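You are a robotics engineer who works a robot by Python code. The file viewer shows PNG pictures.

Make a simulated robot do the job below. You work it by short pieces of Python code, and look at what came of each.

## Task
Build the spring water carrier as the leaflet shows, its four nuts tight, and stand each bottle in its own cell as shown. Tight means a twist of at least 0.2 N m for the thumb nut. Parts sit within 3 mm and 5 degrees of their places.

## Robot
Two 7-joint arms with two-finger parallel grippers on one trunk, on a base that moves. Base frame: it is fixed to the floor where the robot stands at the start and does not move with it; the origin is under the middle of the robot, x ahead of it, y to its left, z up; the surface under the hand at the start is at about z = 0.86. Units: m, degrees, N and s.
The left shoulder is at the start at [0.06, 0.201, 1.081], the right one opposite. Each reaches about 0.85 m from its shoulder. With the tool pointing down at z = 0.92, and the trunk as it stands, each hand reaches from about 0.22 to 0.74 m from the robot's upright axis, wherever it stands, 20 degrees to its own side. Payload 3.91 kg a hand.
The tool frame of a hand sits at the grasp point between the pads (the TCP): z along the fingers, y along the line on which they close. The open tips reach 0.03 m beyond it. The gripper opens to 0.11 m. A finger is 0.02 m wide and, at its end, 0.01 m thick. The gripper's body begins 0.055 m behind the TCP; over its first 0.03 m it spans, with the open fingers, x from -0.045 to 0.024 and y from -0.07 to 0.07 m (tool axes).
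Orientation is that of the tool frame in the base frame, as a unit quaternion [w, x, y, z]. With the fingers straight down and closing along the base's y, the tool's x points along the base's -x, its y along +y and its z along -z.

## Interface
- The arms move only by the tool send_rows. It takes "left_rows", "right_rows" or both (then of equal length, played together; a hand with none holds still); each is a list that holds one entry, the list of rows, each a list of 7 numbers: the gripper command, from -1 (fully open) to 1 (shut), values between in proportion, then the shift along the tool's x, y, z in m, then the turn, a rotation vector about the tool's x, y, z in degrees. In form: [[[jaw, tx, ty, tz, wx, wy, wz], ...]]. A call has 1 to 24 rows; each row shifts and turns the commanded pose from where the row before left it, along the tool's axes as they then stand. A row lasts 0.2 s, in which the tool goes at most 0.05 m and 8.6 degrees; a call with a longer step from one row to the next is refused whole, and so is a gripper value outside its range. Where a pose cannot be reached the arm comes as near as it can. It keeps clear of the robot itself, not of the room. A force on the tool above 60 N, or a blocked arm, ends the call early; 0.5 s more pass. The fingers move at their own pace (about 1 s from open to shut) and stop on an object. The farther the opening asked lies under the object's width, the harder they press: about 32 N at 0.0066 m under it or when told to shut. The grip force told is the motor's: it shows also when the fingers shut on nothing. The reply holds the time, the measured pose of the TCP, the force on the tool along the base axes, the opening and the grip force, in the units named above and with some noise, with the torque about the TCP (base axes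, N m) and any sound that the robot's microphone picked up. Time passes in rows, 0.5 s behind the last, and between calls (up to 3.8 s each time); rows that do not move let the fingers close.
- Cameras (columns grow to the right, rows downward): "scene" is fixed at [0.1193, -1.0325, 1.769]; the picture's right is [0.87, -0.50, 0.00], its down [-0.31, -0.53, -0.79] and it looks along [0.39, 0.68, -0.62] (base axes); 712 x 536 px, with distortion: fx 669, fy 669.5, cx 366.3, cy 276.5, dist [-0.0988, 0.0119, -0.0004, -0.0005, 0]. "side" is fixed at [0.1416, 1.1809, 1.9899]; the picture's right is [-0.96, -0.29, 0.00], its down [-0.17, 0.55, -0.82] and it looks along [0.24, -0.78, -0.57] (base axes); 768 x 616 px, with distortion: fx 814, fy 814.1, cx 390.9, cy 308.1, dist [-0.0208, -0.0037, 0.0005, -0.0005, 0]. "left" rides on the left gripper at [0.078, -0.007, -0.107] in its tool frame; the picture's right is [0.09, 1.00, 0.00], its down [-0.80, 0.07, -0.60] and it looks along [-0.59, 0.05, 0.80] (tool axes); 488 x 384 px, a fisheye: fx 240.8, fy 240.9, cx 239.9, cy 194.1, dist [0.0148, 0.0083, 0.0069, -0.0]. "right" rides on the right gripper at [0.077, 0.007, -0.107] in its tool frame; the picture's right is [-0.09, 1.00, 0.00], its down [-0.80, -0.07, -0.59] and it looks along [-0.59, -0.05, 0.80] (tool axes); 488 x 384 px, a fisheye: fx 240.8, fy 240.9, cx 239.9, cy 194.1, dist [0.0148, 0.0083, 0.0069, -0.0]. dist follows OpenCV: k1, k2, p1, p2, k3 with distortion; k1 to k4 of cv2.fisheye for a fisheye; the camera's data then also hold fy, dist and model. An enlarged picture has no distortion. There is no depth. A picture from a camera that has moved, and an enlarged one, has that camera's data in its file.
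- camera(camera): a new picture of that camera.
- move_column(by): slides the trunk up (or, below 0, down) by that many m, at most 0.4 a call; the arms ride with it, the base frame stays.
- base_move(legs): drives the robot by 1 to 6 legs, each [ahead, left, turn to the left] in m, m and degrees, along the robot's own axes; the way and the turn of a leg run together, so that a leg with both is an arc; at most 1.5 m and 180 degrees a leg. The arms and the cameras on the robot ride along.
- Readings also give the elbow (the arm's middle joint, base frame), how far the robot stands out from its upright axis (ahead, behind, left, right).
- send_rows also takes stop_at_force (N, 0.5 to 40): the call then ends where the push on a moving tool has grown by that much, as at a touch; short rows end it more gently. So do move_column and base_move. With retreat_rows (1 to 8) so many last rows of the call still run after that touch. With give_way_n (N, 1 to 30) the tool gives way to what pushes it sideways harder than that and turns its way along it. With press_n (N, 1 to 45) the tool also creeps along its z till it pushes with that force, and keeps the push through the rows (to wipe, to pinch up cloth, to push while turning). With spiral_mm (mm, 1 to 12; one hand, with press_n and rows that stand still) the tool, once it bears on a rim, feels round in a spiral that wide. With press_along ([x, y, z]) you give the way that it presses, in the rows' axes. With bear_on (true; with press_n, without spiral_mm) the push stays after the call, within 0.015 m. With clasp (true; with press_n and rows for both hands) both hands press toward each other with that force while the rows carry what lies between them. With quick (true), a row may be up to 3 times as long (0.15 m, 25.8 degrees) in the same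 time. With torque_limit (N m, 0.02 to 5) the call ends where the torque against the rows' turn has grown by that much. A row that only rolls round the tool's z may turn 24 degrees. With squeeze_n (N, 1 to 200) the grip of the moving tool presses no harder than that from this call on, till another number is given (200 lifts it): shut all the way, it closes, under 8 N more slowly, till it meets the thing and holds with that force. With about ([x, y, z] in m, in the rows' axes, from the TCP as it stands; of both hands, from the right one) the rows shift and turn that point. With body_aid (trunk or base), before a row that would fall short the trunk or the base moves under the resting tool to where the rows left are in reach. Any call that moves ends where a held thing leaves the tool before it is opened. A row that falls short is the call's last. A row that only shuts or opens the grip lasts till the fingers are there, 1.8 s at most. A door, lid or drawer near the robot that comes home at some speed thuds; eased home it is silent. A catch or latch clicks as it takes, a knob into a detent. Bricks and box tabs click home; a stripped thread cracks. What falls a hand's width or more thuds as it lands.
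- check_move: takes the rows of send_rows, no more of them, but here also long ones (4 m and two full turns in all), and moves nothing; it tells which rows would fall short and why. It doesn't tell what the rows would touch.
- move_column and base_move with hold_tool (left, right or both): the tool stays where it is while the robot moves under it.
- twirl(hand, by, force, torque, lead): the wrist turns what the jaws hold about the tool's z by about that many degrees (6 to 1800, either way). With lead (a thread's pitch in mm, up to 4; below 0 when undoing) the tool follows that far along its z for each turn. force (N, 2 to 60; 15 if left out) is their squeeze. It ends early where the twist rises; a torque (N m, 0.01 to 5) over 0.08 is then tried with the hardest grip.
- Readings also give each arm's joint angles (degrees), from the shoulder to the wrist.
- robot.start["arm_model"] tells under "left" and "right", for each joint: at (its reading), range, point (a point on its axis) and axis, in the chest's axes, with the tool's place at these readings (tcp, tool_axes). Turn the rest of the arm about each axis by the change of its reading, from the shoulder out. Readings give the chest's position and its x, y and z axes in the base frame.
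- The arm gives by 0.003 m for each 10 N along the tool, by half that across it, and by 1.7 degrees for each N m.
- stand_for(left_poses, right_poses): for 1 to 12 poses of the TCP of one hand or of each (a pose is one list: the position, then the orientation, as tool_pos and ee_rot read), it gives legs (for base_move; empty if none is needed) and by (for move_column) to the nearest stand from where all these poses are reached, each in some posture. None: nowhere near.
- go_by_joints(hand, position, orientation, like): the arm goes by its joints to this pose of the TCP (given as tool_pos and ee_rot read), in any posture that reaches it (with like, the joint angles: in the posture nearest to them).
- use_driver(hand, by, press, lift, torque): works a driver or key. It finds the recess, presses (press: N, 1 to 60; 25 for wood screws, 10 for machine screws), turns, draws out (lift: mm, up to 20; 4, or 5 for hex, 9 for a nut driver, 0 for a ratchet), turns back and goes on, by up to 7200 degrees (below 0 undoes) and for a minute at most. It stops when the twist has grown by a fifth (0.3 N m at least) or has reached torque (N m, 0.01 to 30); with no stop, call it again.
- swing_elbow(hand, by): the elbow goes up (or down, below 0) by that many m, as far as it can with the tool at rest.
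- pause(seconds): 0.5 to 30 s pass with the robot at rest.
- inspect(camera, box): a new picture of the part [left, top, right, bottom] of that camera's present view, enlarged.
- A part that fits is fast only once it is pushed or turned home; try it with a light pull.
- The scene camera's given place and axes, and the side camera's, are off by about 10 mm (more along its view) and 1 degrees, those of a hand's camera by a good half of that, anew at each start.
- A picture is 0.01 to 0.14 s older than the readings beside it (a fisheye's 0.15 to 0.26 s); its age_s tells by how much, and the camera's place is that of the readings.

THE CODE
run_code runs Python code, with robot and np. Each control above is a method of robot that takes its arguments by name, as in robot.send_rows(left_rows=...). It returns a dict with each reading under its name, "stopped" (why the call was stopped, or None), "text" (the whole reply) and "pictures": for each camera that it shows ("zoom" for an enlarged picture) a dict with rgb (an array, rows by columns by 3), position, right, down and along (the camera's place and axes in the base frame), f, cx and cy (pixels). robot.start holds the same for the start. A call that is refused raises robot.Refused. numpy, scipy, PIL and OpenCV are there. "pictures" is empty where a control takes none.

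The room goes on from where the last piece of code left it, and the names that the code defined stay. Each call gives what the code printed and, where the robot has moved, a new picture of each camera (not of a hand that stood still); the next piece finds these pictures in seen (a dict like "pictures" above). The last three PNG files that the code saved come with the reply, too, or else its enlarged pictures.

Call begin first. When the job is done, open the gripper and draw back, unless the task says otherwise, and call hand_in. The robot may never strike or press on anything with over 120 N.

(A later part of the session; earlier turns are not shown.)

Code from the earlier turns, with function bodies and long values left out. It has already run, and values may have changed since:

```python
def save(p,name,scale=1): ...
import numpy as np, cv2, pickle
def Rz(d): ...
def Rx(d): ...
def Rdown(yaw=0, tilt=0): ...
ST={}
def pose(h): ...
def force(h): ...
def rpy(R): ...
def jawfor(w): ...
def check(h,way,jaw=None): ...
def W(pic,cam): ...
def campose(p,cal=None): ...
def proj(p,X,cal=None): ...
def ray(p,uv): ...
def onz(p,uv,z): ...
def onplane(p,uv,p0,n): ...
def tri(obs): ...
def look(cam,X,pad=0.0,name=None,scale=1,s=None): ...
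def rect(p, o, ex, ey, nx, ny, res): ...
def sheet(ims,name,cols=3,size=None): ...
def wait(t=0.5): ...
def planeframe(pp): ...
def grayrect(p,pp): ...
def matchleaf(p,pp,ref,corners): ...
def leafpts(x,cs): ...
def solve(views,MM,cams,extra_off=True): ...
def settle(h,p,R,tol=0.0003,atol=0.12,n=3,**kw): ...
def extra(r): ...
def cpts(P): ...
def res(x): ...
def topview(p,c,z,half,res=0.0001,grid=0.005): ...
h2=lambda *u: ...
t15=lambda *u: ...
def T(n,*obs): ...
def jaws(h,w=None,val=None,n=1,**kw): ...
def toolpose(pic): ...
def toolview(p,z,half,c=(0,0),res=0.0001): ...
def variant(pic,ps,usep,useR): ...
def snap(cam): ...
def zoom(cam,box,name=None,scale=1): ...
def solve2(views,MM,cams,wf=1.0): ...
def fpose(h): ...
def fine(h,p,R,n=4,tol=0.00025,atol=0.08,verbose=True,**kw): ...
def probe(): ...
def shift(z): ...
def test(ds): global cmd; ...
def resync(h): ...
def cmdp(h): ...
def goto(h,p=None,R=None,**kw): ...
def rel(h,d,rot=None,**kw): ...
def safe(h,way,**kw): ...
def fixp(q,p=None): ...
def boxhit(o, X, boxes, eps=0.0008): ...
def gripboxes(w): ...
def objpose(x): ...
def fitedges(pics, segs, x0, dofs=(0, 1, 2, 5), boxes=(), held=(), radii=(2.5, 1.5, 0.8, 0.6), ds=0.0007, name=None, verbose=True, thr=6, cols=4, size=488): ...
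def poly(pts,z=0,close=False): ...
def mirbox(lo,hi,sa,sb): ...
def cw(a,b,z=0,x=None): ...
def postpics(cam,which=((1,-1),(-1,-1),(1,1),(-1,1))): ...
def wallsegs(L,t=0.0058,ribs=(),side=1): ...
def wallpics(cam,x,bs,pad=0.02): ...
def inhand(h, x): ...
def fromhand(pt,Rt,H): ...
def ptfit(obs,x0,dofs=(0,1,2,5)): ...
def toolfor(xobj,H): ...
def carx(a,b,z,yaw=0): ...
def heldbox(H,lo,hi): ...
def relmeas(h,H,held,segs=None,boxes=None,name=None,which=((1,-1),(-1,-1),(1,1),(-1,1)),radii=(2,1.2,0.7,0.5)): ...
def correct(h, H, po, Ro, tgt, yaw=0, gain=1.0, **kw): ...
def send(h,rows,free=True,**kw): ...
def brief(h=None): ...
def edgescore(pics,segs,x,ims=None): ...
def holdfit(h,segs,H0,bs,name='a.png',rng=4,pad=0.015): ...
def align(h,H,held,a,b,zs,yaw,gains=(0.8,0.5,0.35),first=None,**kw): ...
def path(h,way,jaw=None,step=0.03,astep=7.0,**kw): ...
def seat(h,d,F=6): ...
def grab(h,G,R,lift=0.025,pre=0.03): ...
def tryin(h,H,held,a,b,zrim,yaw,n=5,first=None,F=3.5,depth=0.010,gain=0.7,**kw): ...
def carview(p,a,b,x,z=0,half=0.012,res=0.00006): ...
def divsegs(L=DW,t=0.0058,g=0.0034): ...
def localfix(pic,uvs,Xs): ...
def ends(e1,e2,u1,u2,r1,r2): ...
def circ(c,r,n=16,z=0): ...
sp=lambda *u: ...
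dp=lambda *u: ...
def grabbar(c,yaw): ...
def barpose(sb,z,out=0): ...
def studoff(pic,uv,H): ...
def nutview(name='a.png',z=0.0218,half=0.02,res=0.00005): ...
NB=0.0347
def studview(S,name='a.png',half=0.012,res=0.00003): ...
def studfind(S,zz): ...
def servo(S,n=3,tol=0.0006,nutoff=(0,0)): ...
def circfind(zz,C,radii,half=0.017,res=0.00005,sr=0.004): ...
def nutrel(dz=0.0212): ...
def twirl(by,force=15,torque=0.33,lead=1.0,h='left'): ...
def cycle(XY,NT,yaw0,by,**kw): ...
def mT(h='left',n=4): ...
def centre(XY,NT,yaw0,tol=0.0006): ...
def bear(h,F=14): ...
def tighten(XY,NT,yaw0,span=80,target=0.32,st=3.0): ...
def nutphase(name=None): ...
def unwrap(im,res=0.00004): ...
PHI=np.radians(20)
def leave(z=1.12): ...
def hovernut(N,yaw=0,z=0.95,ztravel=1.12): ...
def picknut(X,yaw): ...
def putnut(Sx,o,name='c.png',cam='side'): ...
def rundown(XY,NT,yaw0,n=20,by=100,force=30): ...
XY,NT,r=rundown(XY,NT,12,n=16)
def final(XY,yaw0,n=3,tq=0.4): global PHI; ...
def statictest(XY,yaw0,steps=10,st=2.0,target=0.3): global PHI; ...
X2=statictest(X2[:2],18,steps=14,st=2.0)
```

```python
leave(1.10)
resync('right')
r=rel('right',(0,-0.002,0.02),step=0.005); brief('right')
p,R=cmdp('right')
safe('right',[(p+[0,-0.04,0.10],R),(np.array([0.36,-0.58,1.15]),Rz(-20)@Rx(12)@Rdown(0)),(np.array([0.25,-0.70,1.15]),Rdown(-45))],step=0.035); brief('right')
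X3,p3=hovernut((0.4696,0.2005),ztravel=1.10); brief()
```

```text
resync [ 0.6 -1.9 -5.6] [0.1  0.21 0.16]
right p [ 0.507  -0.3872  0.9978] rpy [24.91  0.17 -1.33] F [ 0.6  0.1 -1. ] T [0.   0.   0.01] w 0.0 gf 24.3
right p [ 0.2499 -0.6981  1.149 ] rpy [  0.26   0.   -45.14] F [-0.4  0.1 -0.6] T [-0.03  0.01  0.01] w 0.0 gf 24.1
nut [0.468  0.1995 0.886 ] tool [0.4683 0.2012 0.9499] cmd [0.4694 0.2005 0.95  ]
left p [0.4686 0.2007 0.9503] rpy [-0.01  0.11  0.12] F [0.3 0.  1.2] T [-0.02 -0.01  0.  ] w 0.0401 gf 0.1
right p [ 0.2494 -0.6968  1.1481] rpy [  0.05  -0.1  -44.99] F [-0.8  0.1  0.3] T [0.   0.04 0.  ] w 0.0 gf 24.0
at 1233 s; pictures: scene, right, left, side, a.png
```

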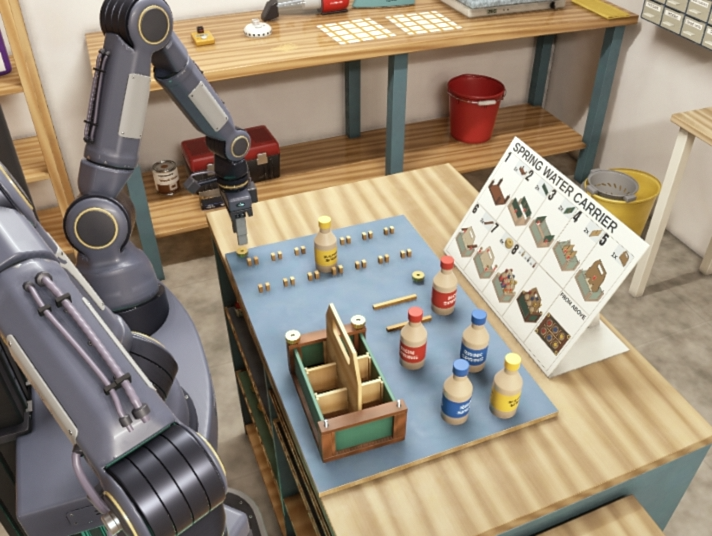

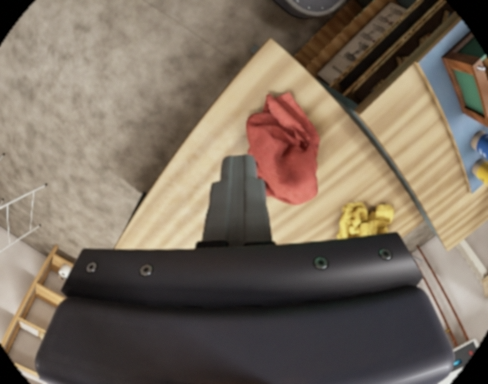

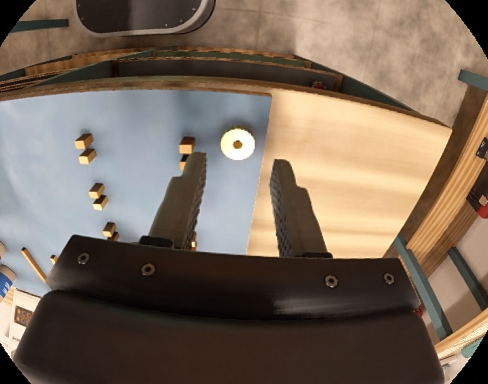

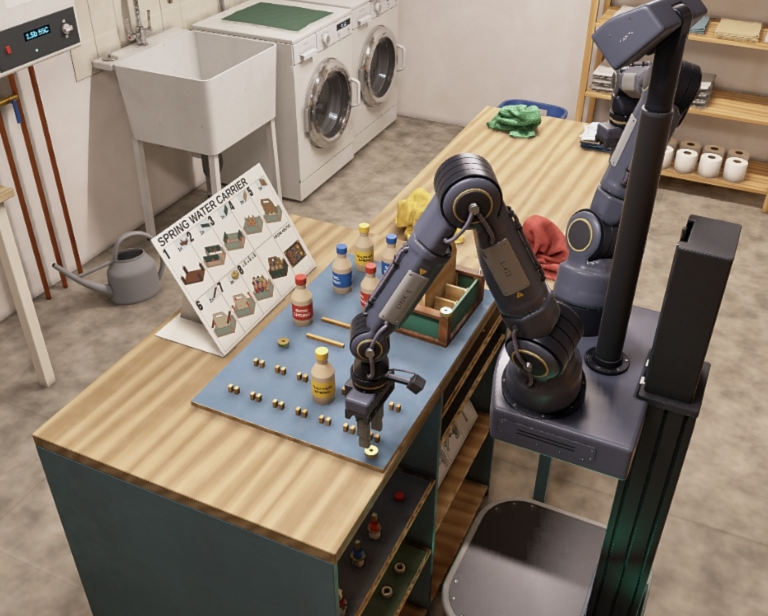

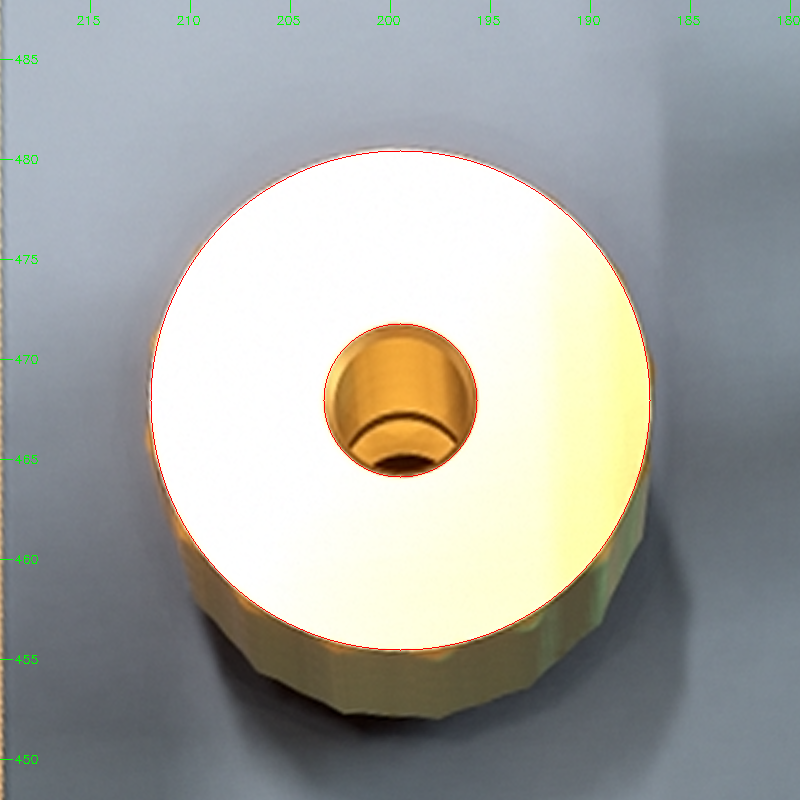

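```python
o=picknut(X3,-25)
S3=np.array([0.4695,-0.3762,0.9635])
safe('left',[(np.array([0.468,0.19,1.125]),Rdown(-15)),(np.array([S3[0],S3[1],1.125]),Rdown(0)),(np.array([S3[0],S3[1],1.07]),Rdown(0))],step=0.035)
r=goto('left',np.array([S3[0],S3[1],S3[2]+NB+0.032]),Rdown(0),step=0.015,stop_at_force=4); wait(); brief()
zz=studview(S3); print(ST["left joints allow a turn about the tool's z of"], ST['left_joint angles'])
```

```text
rel [ 0.35 -0.73]
  rel [-0.78 -0.31]
left p [0.4684 0.1996 0.9087] rpy [  0.04   0.25 -25.11] F [-0.5 -0.7  1.5] T [0.02 0.01 0.  ] w 0.0378 gf 0.2
left p [0.468  0.2001 0.9079] rpy [ -0.04  -0.25 -25.  ] F [-0.1 -0.6  1.3] T [-0.   -0.05  0.02] w 0.0232 gf 32.1
left p [0.4682 0.2014 0.9378] rpy [ -0.04  -0.25 -25.  ] F [ 0.3  0.5 -1. ] T [ 0.01  0.02 -0.01] w 0.0232 gf 32.4
in hand [-0.2  -0.18  0.  ]
left p [ 0.4704 -0.3754  1.0299] rpy [-0.01  0.11 -0.1 ] F [-0.9 -0.  -0.1] T [0.   0.   0.02] w 0.0232 gf 32.2
right p [ 0.2487 -0.6976  1.1482] rpy [  0.05  -0.1  -44.99] F [ 0.2 -0.1 -0.5] T [ 0.01 -0.04  0.01] w 0.0 gf 24.0
tool in picture [ 0.47   -0.3755  1.0298] cmd [ 0.4697 -0.376   1.03  ]
[270.0, -150.0] [-59.7, 57.7, -2.2, 78.5, -9.6, 61.3, 64.1]
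at 1250 s; pictures: scene, left, side, a.png
```

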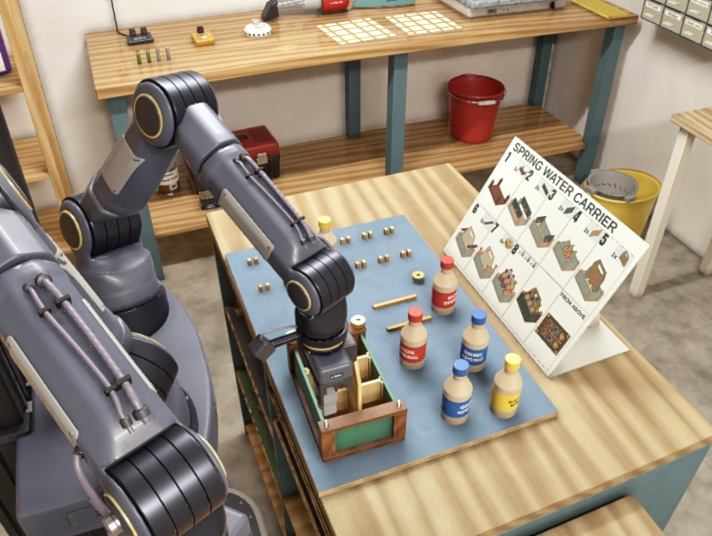

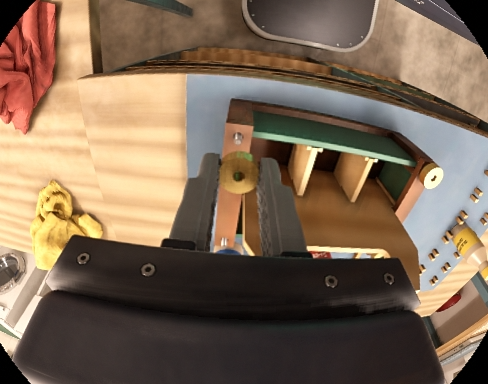

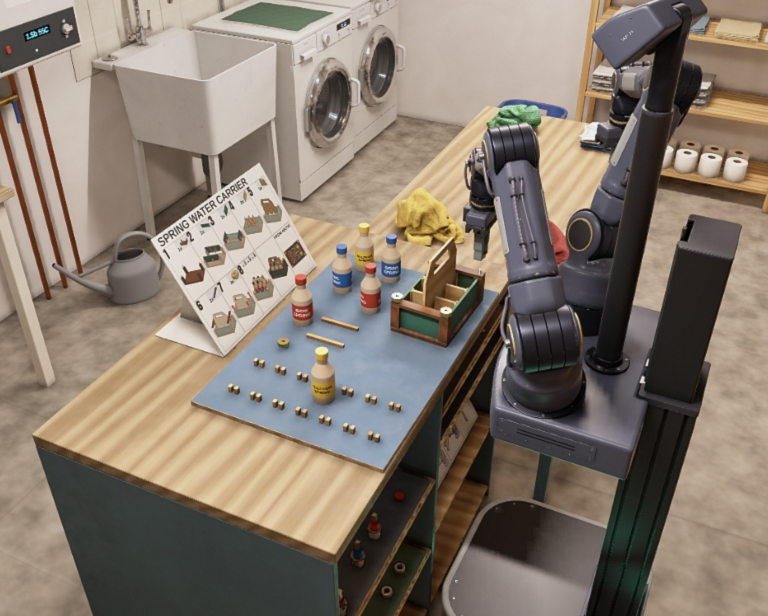

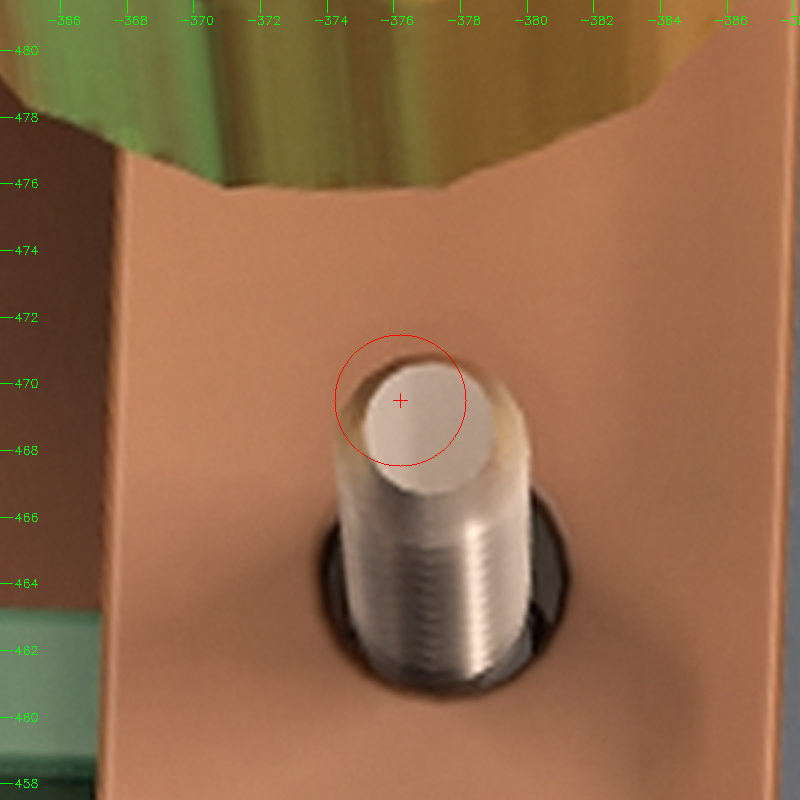

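```python
X,d=putnut(S3,(-0.0004,-0.0001),cam='scene')
if d>-4:
    r=send('left',[[1,0,0,0,0,0,0]]*3,press_n=5,spiral_mm=2); print(r['stopped']); wait(); brief('left')
    p,R=pose('left'); d=(p[2]-NB-S3[2])*1000; print('collar bottom over stud top',d.round(1))
    look('scene',[S3],pad=0.025,name='c.png'); nutview();
```

```text
stud [ 0.4687 -0.3771] err mm [-1.69 -1.49]
  stud [ 0.4688 -0.3774] err mm [-0.12 -0.12]
left p [ 0.4686 -0.3767  1.0048] rpy [-0.01  0.11 -0.1 ] F [-0.2 -0.5 -0.4] T [-0.01 -0.02 -0.05] w 0.0232 gf 32.1
  STOPPED stopped in row 7 (left hand): the force on the tool changed by as much as was asked; the c
left p [ 0.4681 -0.3786  0.9924] rpy [-0.01  0.11 -0.1 ] F [ 0.  -1.4 -0.2] T [-0.03 -0.   -0.01] w 0.0232 gf 32.2
collar bottom over stud top -5.8 stopped True
at 1255 s; pictures: scene, left, side, c.png, a.png
```

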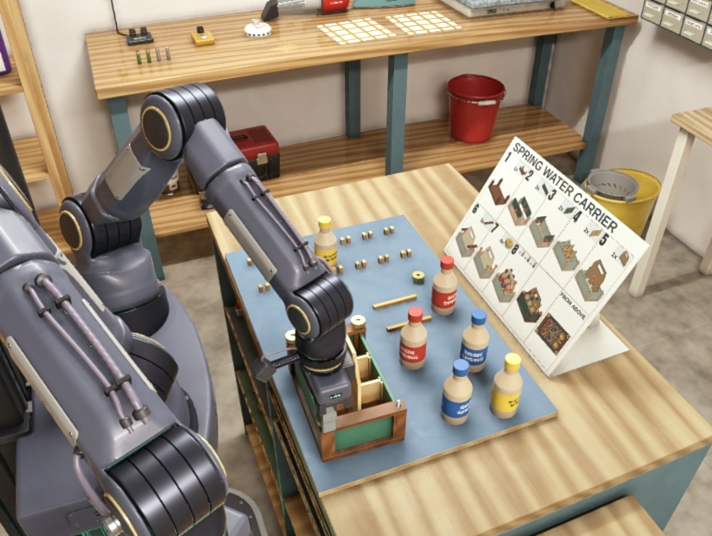

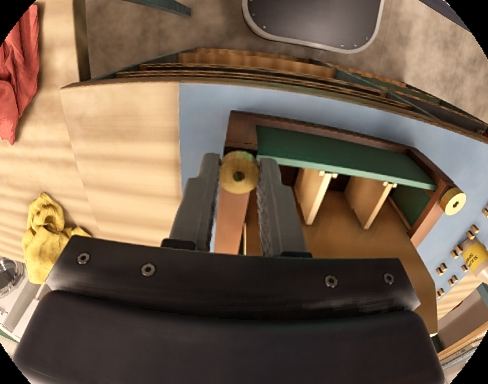

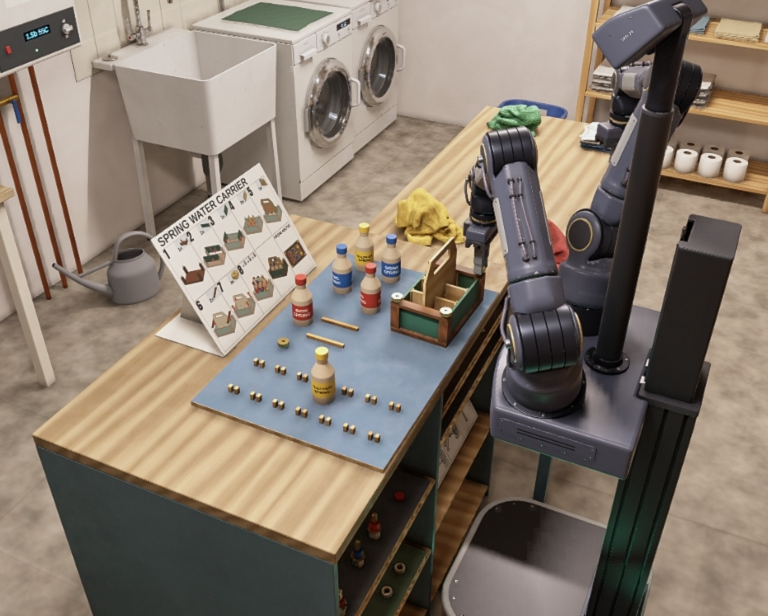

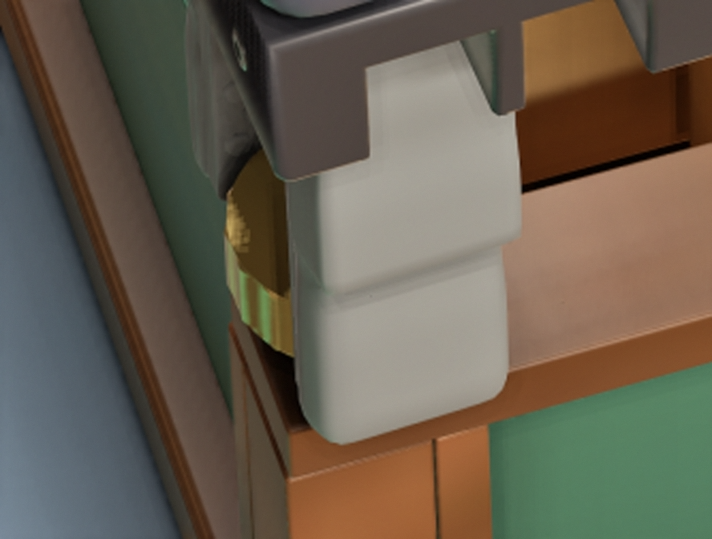

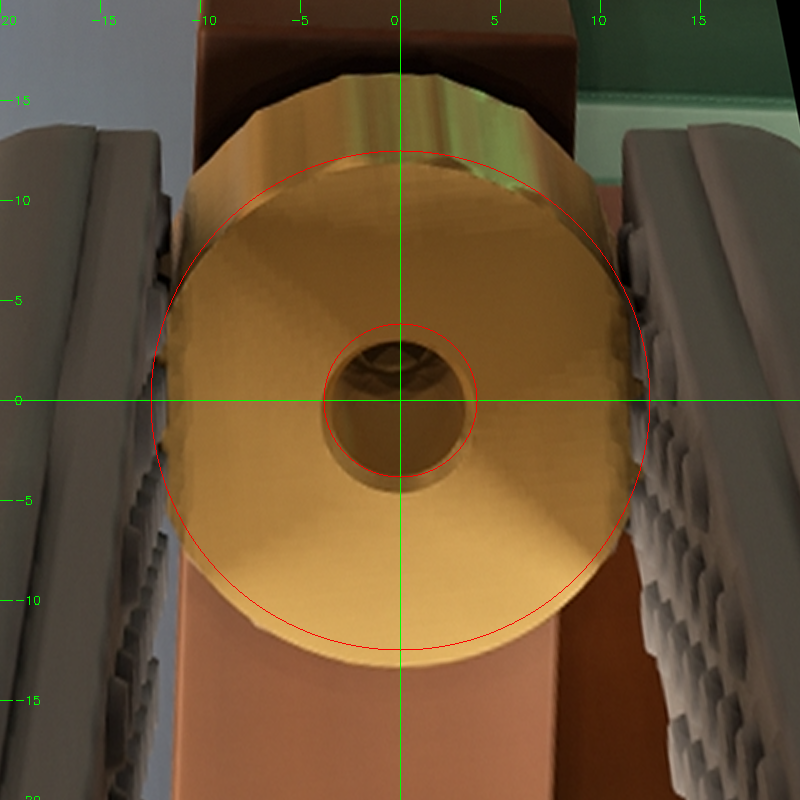

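```python
def rundown(XY,NT,yaw0,n=20,by=100,force=30,torque=0.3):
    XY=np.array(XY,float)
    for i in range(n):
        r,X=cycle(XY,NT,yaw0,by,force=force,torque=torque); XY=0.5*XY+0.5*X[:2]
        m=float(r['fingers rolled']); NT=max(0.9654,NT-m/360*0.001)
        if r['stopped']: break
    return XY,NT,r
r=send('left',[[1,0,0,0,0,0,-8]]*10,free=False,stop_at_force=8); brief('left'); print(r['stopped'])
if not r['stopped']:
    r=send('left',[[1,0,0,0,0,0,0]]*3,press_n=2.5)
    r=send('left',[[1,0,0,0.00002,0,0,8]]*11,free=False,stop_at_force=8); brief('left'); print(r['stopped'])
    jaws('left',0.039); wait()
    XY,NT,r=rundown((0.4688,-0.3773),0.9697,85,n=18,torque=0.1)
    print(XY,NT); nutview(); look('scene',[S3],pad=0.025,name='c.png');
```

```text
left p [ 0.4676 -0.3765  0.992 ] rpy [-0.09  0.07 80.43] F [ 2.2 -0.2 -1.4] T [-0.02 -0.08 -0.09] w 0.0246 gf 31.9
None
left p [ 0.4676 -0.3766  0.9917] rpy [ 0.19  0.26 -7.82] F [1.3 1.7 4.4] T [ 0.16 -0.08  0.01] w 0.0243 gf 32.2
None
  nut [ 0.4682 -0.3767  0.9691] rel mm [0.2  0.65 0.  ]  twirl: fingers rolled: 100.0 | strokes: 2 stopped None p [ 0.4668 -0.3774  0.9898] yaw -15.4 t 1271.8
  nut [ 0.4674 -0.378   0.9693] rel mm [-1.25 -0.2   0.  ]  twirl: fingers rolled: 100.0 | strokes: 2 stopped None p [ 0.4683 -0.3778  0.9911] yaw -14.9 t 1281.0
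  nut [ 0.4683 -0.3777  0.9696] rel mm [-0.5  -0.65  0.  ]  twirl: fingers rolled: 100.0 | strokes: 2 stopped None p [ 0.4684 -0.378   0.99  ] yaw -15.3 t 1291.1
  nut [ 0.4686 -0.3779  0.9694] rel mm [ 0.3 -0.5  0. ]  twirl: fingers rolled: 100.0 | strokes: 2 stopped None p [ 0.4686 -0.3776  0.9903] yaw -15.0 t 1300.2
  nut [ 0.4692 -0.3774  0.9685] rel mm [0.05 0.1  0.  ]  twirl: fingers rolled: 100.0 | strokes: 2 stopped None p [ 0.4694 -0.3782  0.99  ] yaw -15.0 t 1309.3
  nut [ 0.4692 -0.3773  0.9675] rel mm [ 0.65 -1.15  0.  ]  twirl: fingers rolled: 100.0 | strokes: 2 stopped None p [ 0.4678 -0.3773  0.9874] yaw -15.3 t 1319.0
  nut [ 0.4694 -0.3779  0.9702] rel mm [-0.9  -0.45  0.  ]  twirl: fingers rolled: 100.0 | strokes: 2 stopped None p [ 0.4707 -0.3769  0.9905] yaw -15.2 t 1328.8
  nut [ 0.4691 -0.3767  0.9671] rel mm [1.5  1.45 0.  ]  twirl: fingers rolled: 100.0 | strokes: 2 stopped None p [ 0.4689 -0.3785  0.9887] yaw -15.0 t 1338.6
  nut [ 0.469  -0.3785  0.9684] rel mm [ 0.15 -0.8   0.  ]  twirl: fingers rolled: 100.0 | strokes: 2 stopped None p [ 0.4702 -0.379   0.9884] yaw -15.3 t 1348.4
  nut [ 0.469  -0.3781  0.9687] rel mm [ 0.75 -0.35  0.  ]  twirl: fingers rolled: 100.0 | strokes: 2 stopped None p [ 0.4696 -0.3777  0.9903] yaw -15.0 t 1358.2
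  nut [ 0.4684 -0.3782  0.9669] rel mm [0.9  0.15 0.  ]  twirl: fingers rolled: 100.0 | strokes: 2 stopped None p [ 0.4697 -0.3777  0.9881] yaw -15.0 t 1367.7
  nut [ 0.4698 -0.3774  0.9667] rel mm [1.65 0.7  0.  ]  twirl: fingers rolled: 100.0 | strokes: 2 stopped None p [ 0.4688 -0.3771  0.9889] yaw -15.4 t 1377.1
  nut [ 0.4684 -0.3769  0.9668] rel mm [-0.55  1.1   0.  ]  twirl: fingers rolled: 100.0 | strokes: 2 stopped None p [ 0.4708 -0.3779  0.9873] yaw -15.0 t 1386.4
  nut [ 0.4698 -0.3764  0.9651] rel mm [1.15 0.6  0.  ]  twirl: fingers rolled: 100.0 | strokes: 2 stopped None p [ 0.4711 -0.3774  0.9869] yaw -15.3 t 1396.0
  nut [ 0.4689 -0.3778  0.9669] rel mm [ 0.85 -1.4   0.  ]  twirl: fingers rolled: 69.0 | strokes: 2 | stopped: the twist at the wrist rose to the torque asked for stopped the twist at the wrist rose to the torque asked for p [ 0.4699 -0.3777  0.9864] yaw 50.4 t 1414.8
[ 0.4691 -0.3773] 0.9656194444444438
at 1415 s; pictures: scene, left, side, a.png, c.png
```

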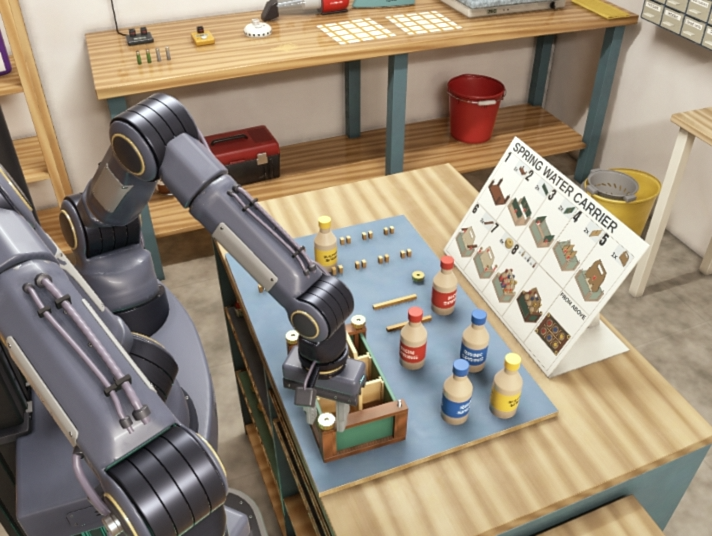

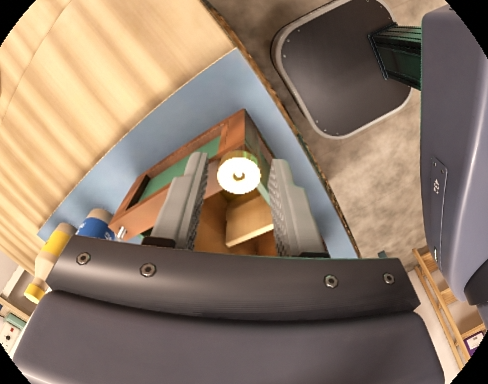

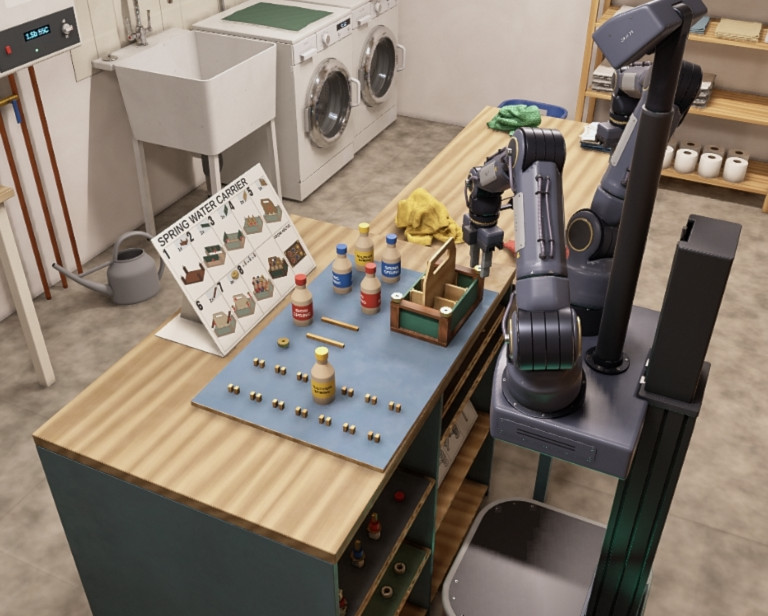

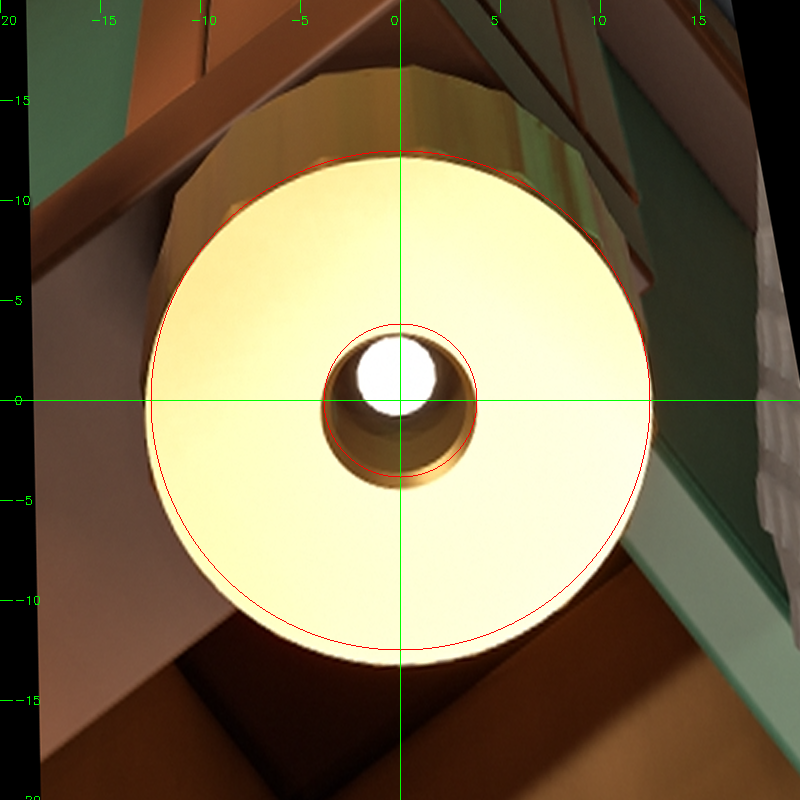

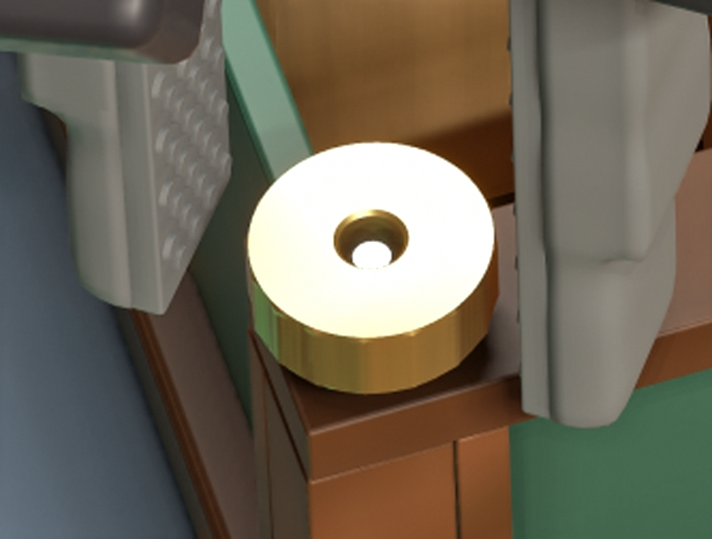

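```python
leave(1.125)
safe('left',[(np.array([0.60,-0.15,1.125]),Rdown(0))],step=0.035)
X2n,p2=hovernut((0.795,-0.017),ztravel=1.06,z=0.96); brief('left')
```

```text
nut [ 0.7964 -0.0181  0.886 ] tool [ 0.794  -0.0155  0.961 ] cmd [ 0.7948 -0.0168  0.9601]
left p [ 0.7941 -0.0161  0.9609] rpy [-0.23 -0.02  0.01] F [-0.5 -1.3  0.8] T [ 0.01 -0.01  0.  ] w 0.0398 gf 0.0
at 1423 s; pictures: scene, left, side, a.png
```

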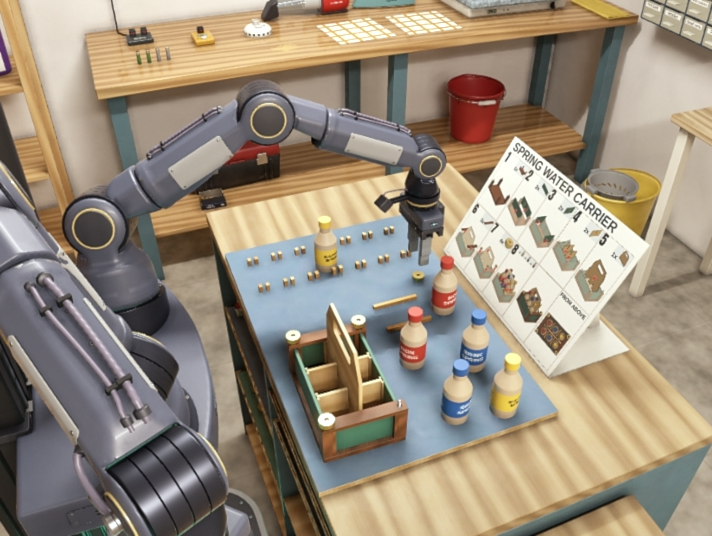

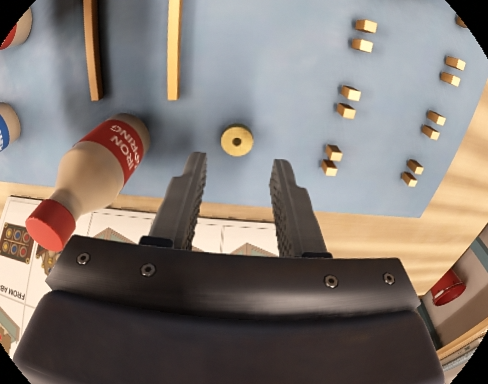

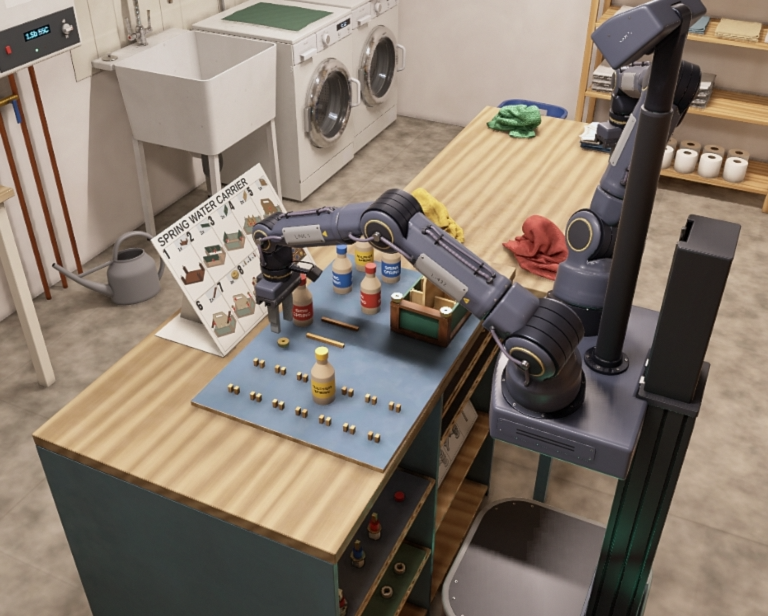

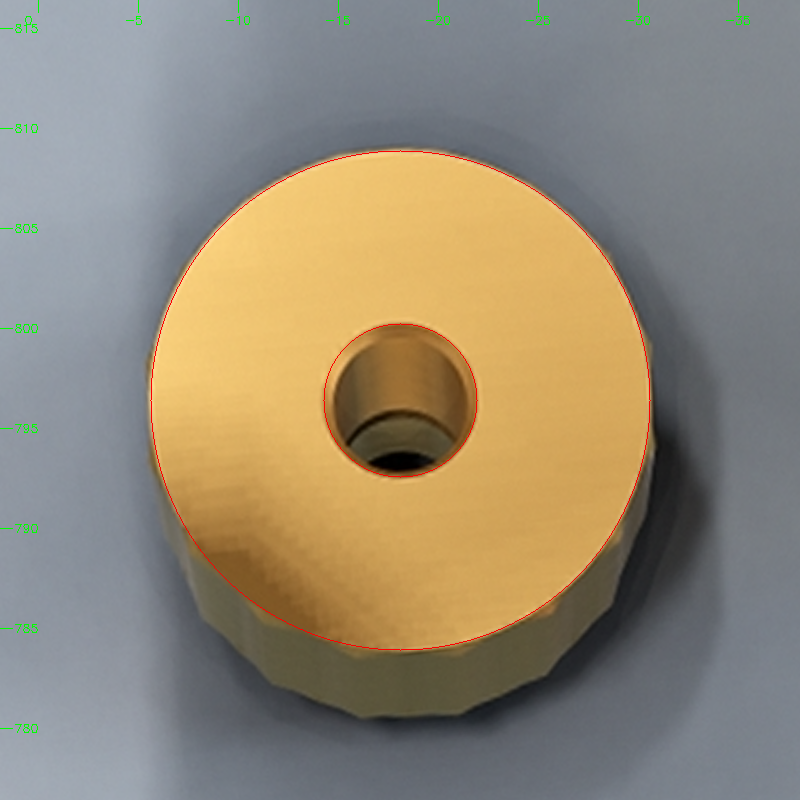

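```python
o=picknut(X2n,0)
S4=np.array([0.5885,-0.3805,0.9635])
safe('left',[(np.array([0.785,-0.018,1.07]),Rdown(0)),(np.array([0.62,-0.15,1.11]),Rdown(0)),(np.array([S4[0]+0.005,S4[1],1.11]),Rdown(0)),(np.array([S4[0],S4[1],1.07]),Rdown(0))],step=0.035)
r=goto('left',np.array([S4[0],S4[1],S4[2]+NB+0.032]),Rdown(0),step=0.015,stop_at_force=4); wait(); brief('left')
zz=studview(S4); print(ST["left joints allow a turn about the tool's z of"], ST['left_joint angles'])
```

```text
rel [-0.01 -0.98]
  rel [0.67 0.28]
left p [ 0.7976 -0.0191  0.9067] rpy [-0.33 -0.25  0.01] F [ 1.1 -0.  -0.2] T [ 0.02 -0.04  0.03] w 0.038 gf 0.1
left p [ 0.7987 -0.0172  0.9062] rpy [-0.33 -0.14  0.01] F [ 0.  -0.3  0.6] T [0.01 0.02 0.03] w 0.0234 gf 32.0
left p [ 0.7983 -0.0181  0.9378] rpy [-0.33 -0.14  0.01] F [-1.2  0.1 -0.5] T [-0.01 -0.   -0.03] w 0.0234 gf 31.9
in hand [-1.5  -0.05  0.  ]
left p [ 0.5862 -0.3809  1.031 ] rpy [-0.02  0.23 -0.1 ] F [ 0.2 -0.5 -0.7] T [-0.03 -0.01  0.  ] w 0.0234 gf 32.2
tool in picture [ 0.5864 -0.3804  1.031 ] cmd [ 0.588  -0.3806  1.0303]
[240.0, -140.0] [-53.0, 68.6, -10.0, 54.9, -4.0, 72.1, 49.9]
at 1439 s; pictures: scene, left, side, a.png
```

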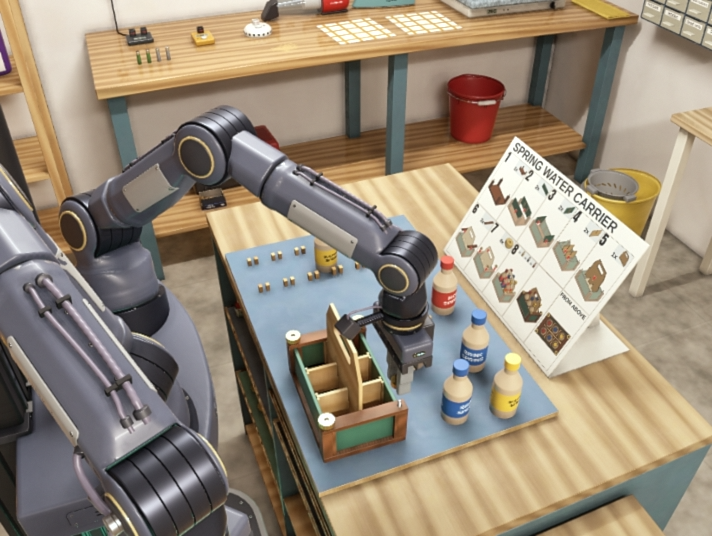

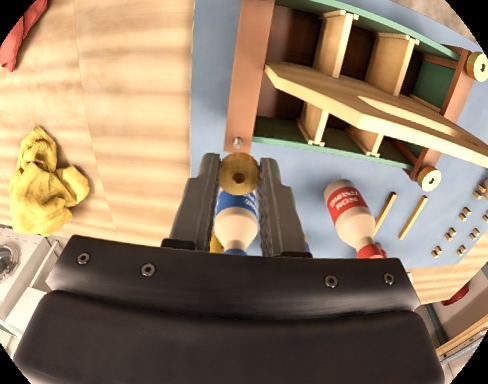

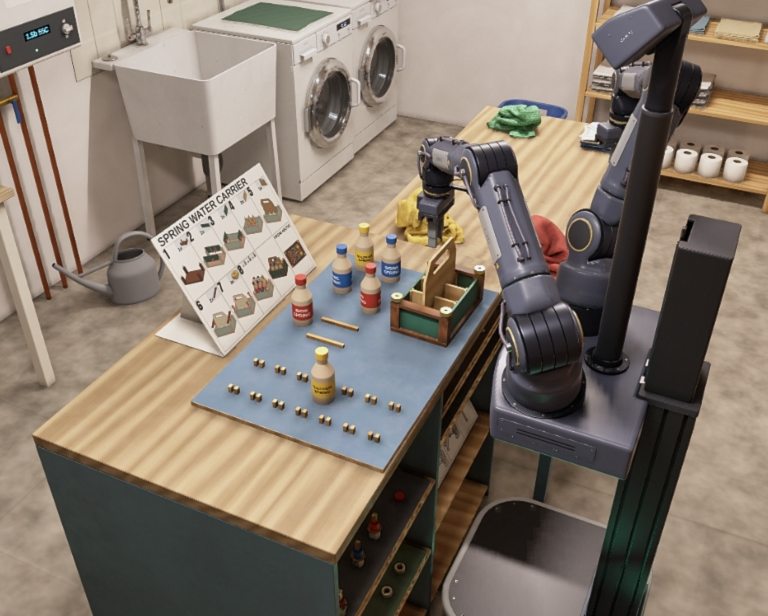

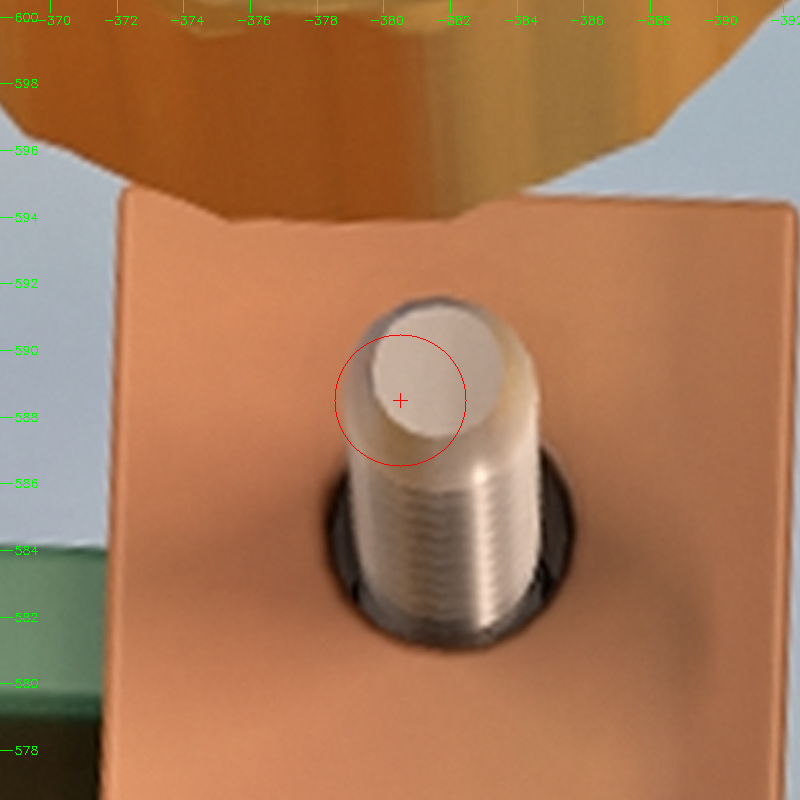

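```python
X,d=putnut(S4,(-0.0011,-0.0001),cam='scene')
if d>-4:
    r=send('left',[[1,0,0,0,0,0,0]]*3,press_n=5,spiral_mm=2); print(r['stopped']); wait(); brief('left')
    p,R=pose('left'); d=(p[2]-NB-S4[2])*1000; print('collar bottom over stud top',d.round(1))
    look('scene',[S4],pad=0.025,name='c.png'); nutview();
```

```text
stud [ 0.5894 -0.3817] err mm [ 1.94 -1.25]
  stud [ 0.5903 -0.3819] err mm [ 1.08 -0.19]
  stud [ 0.5885 -0.3827] err mm [-0.87  0.2 ]
  stud [ 0.5886 -0.3824] err mm [-0.82  0.46]
left p [ 0.5888 -0.3827  1.0031] rpy [-0.02  0.23 -0.1 ] F [ 0.1 -0.3  0.7] T [ 0.   -0.02  0.  ] w 0.0234 gf 32.0
left p [ 0.5902 -0.3836  0.9895] rpy [0.11 0.01 0.01] F [ 0.2  2.1 -0.4] T [ 0.11  0.12 -0.01] w 0.0234 gf 32.2
collar bottom over stud top -8.7 stopped False
at 1446 s; pictures: scene, left, side, c.png, a.png
```

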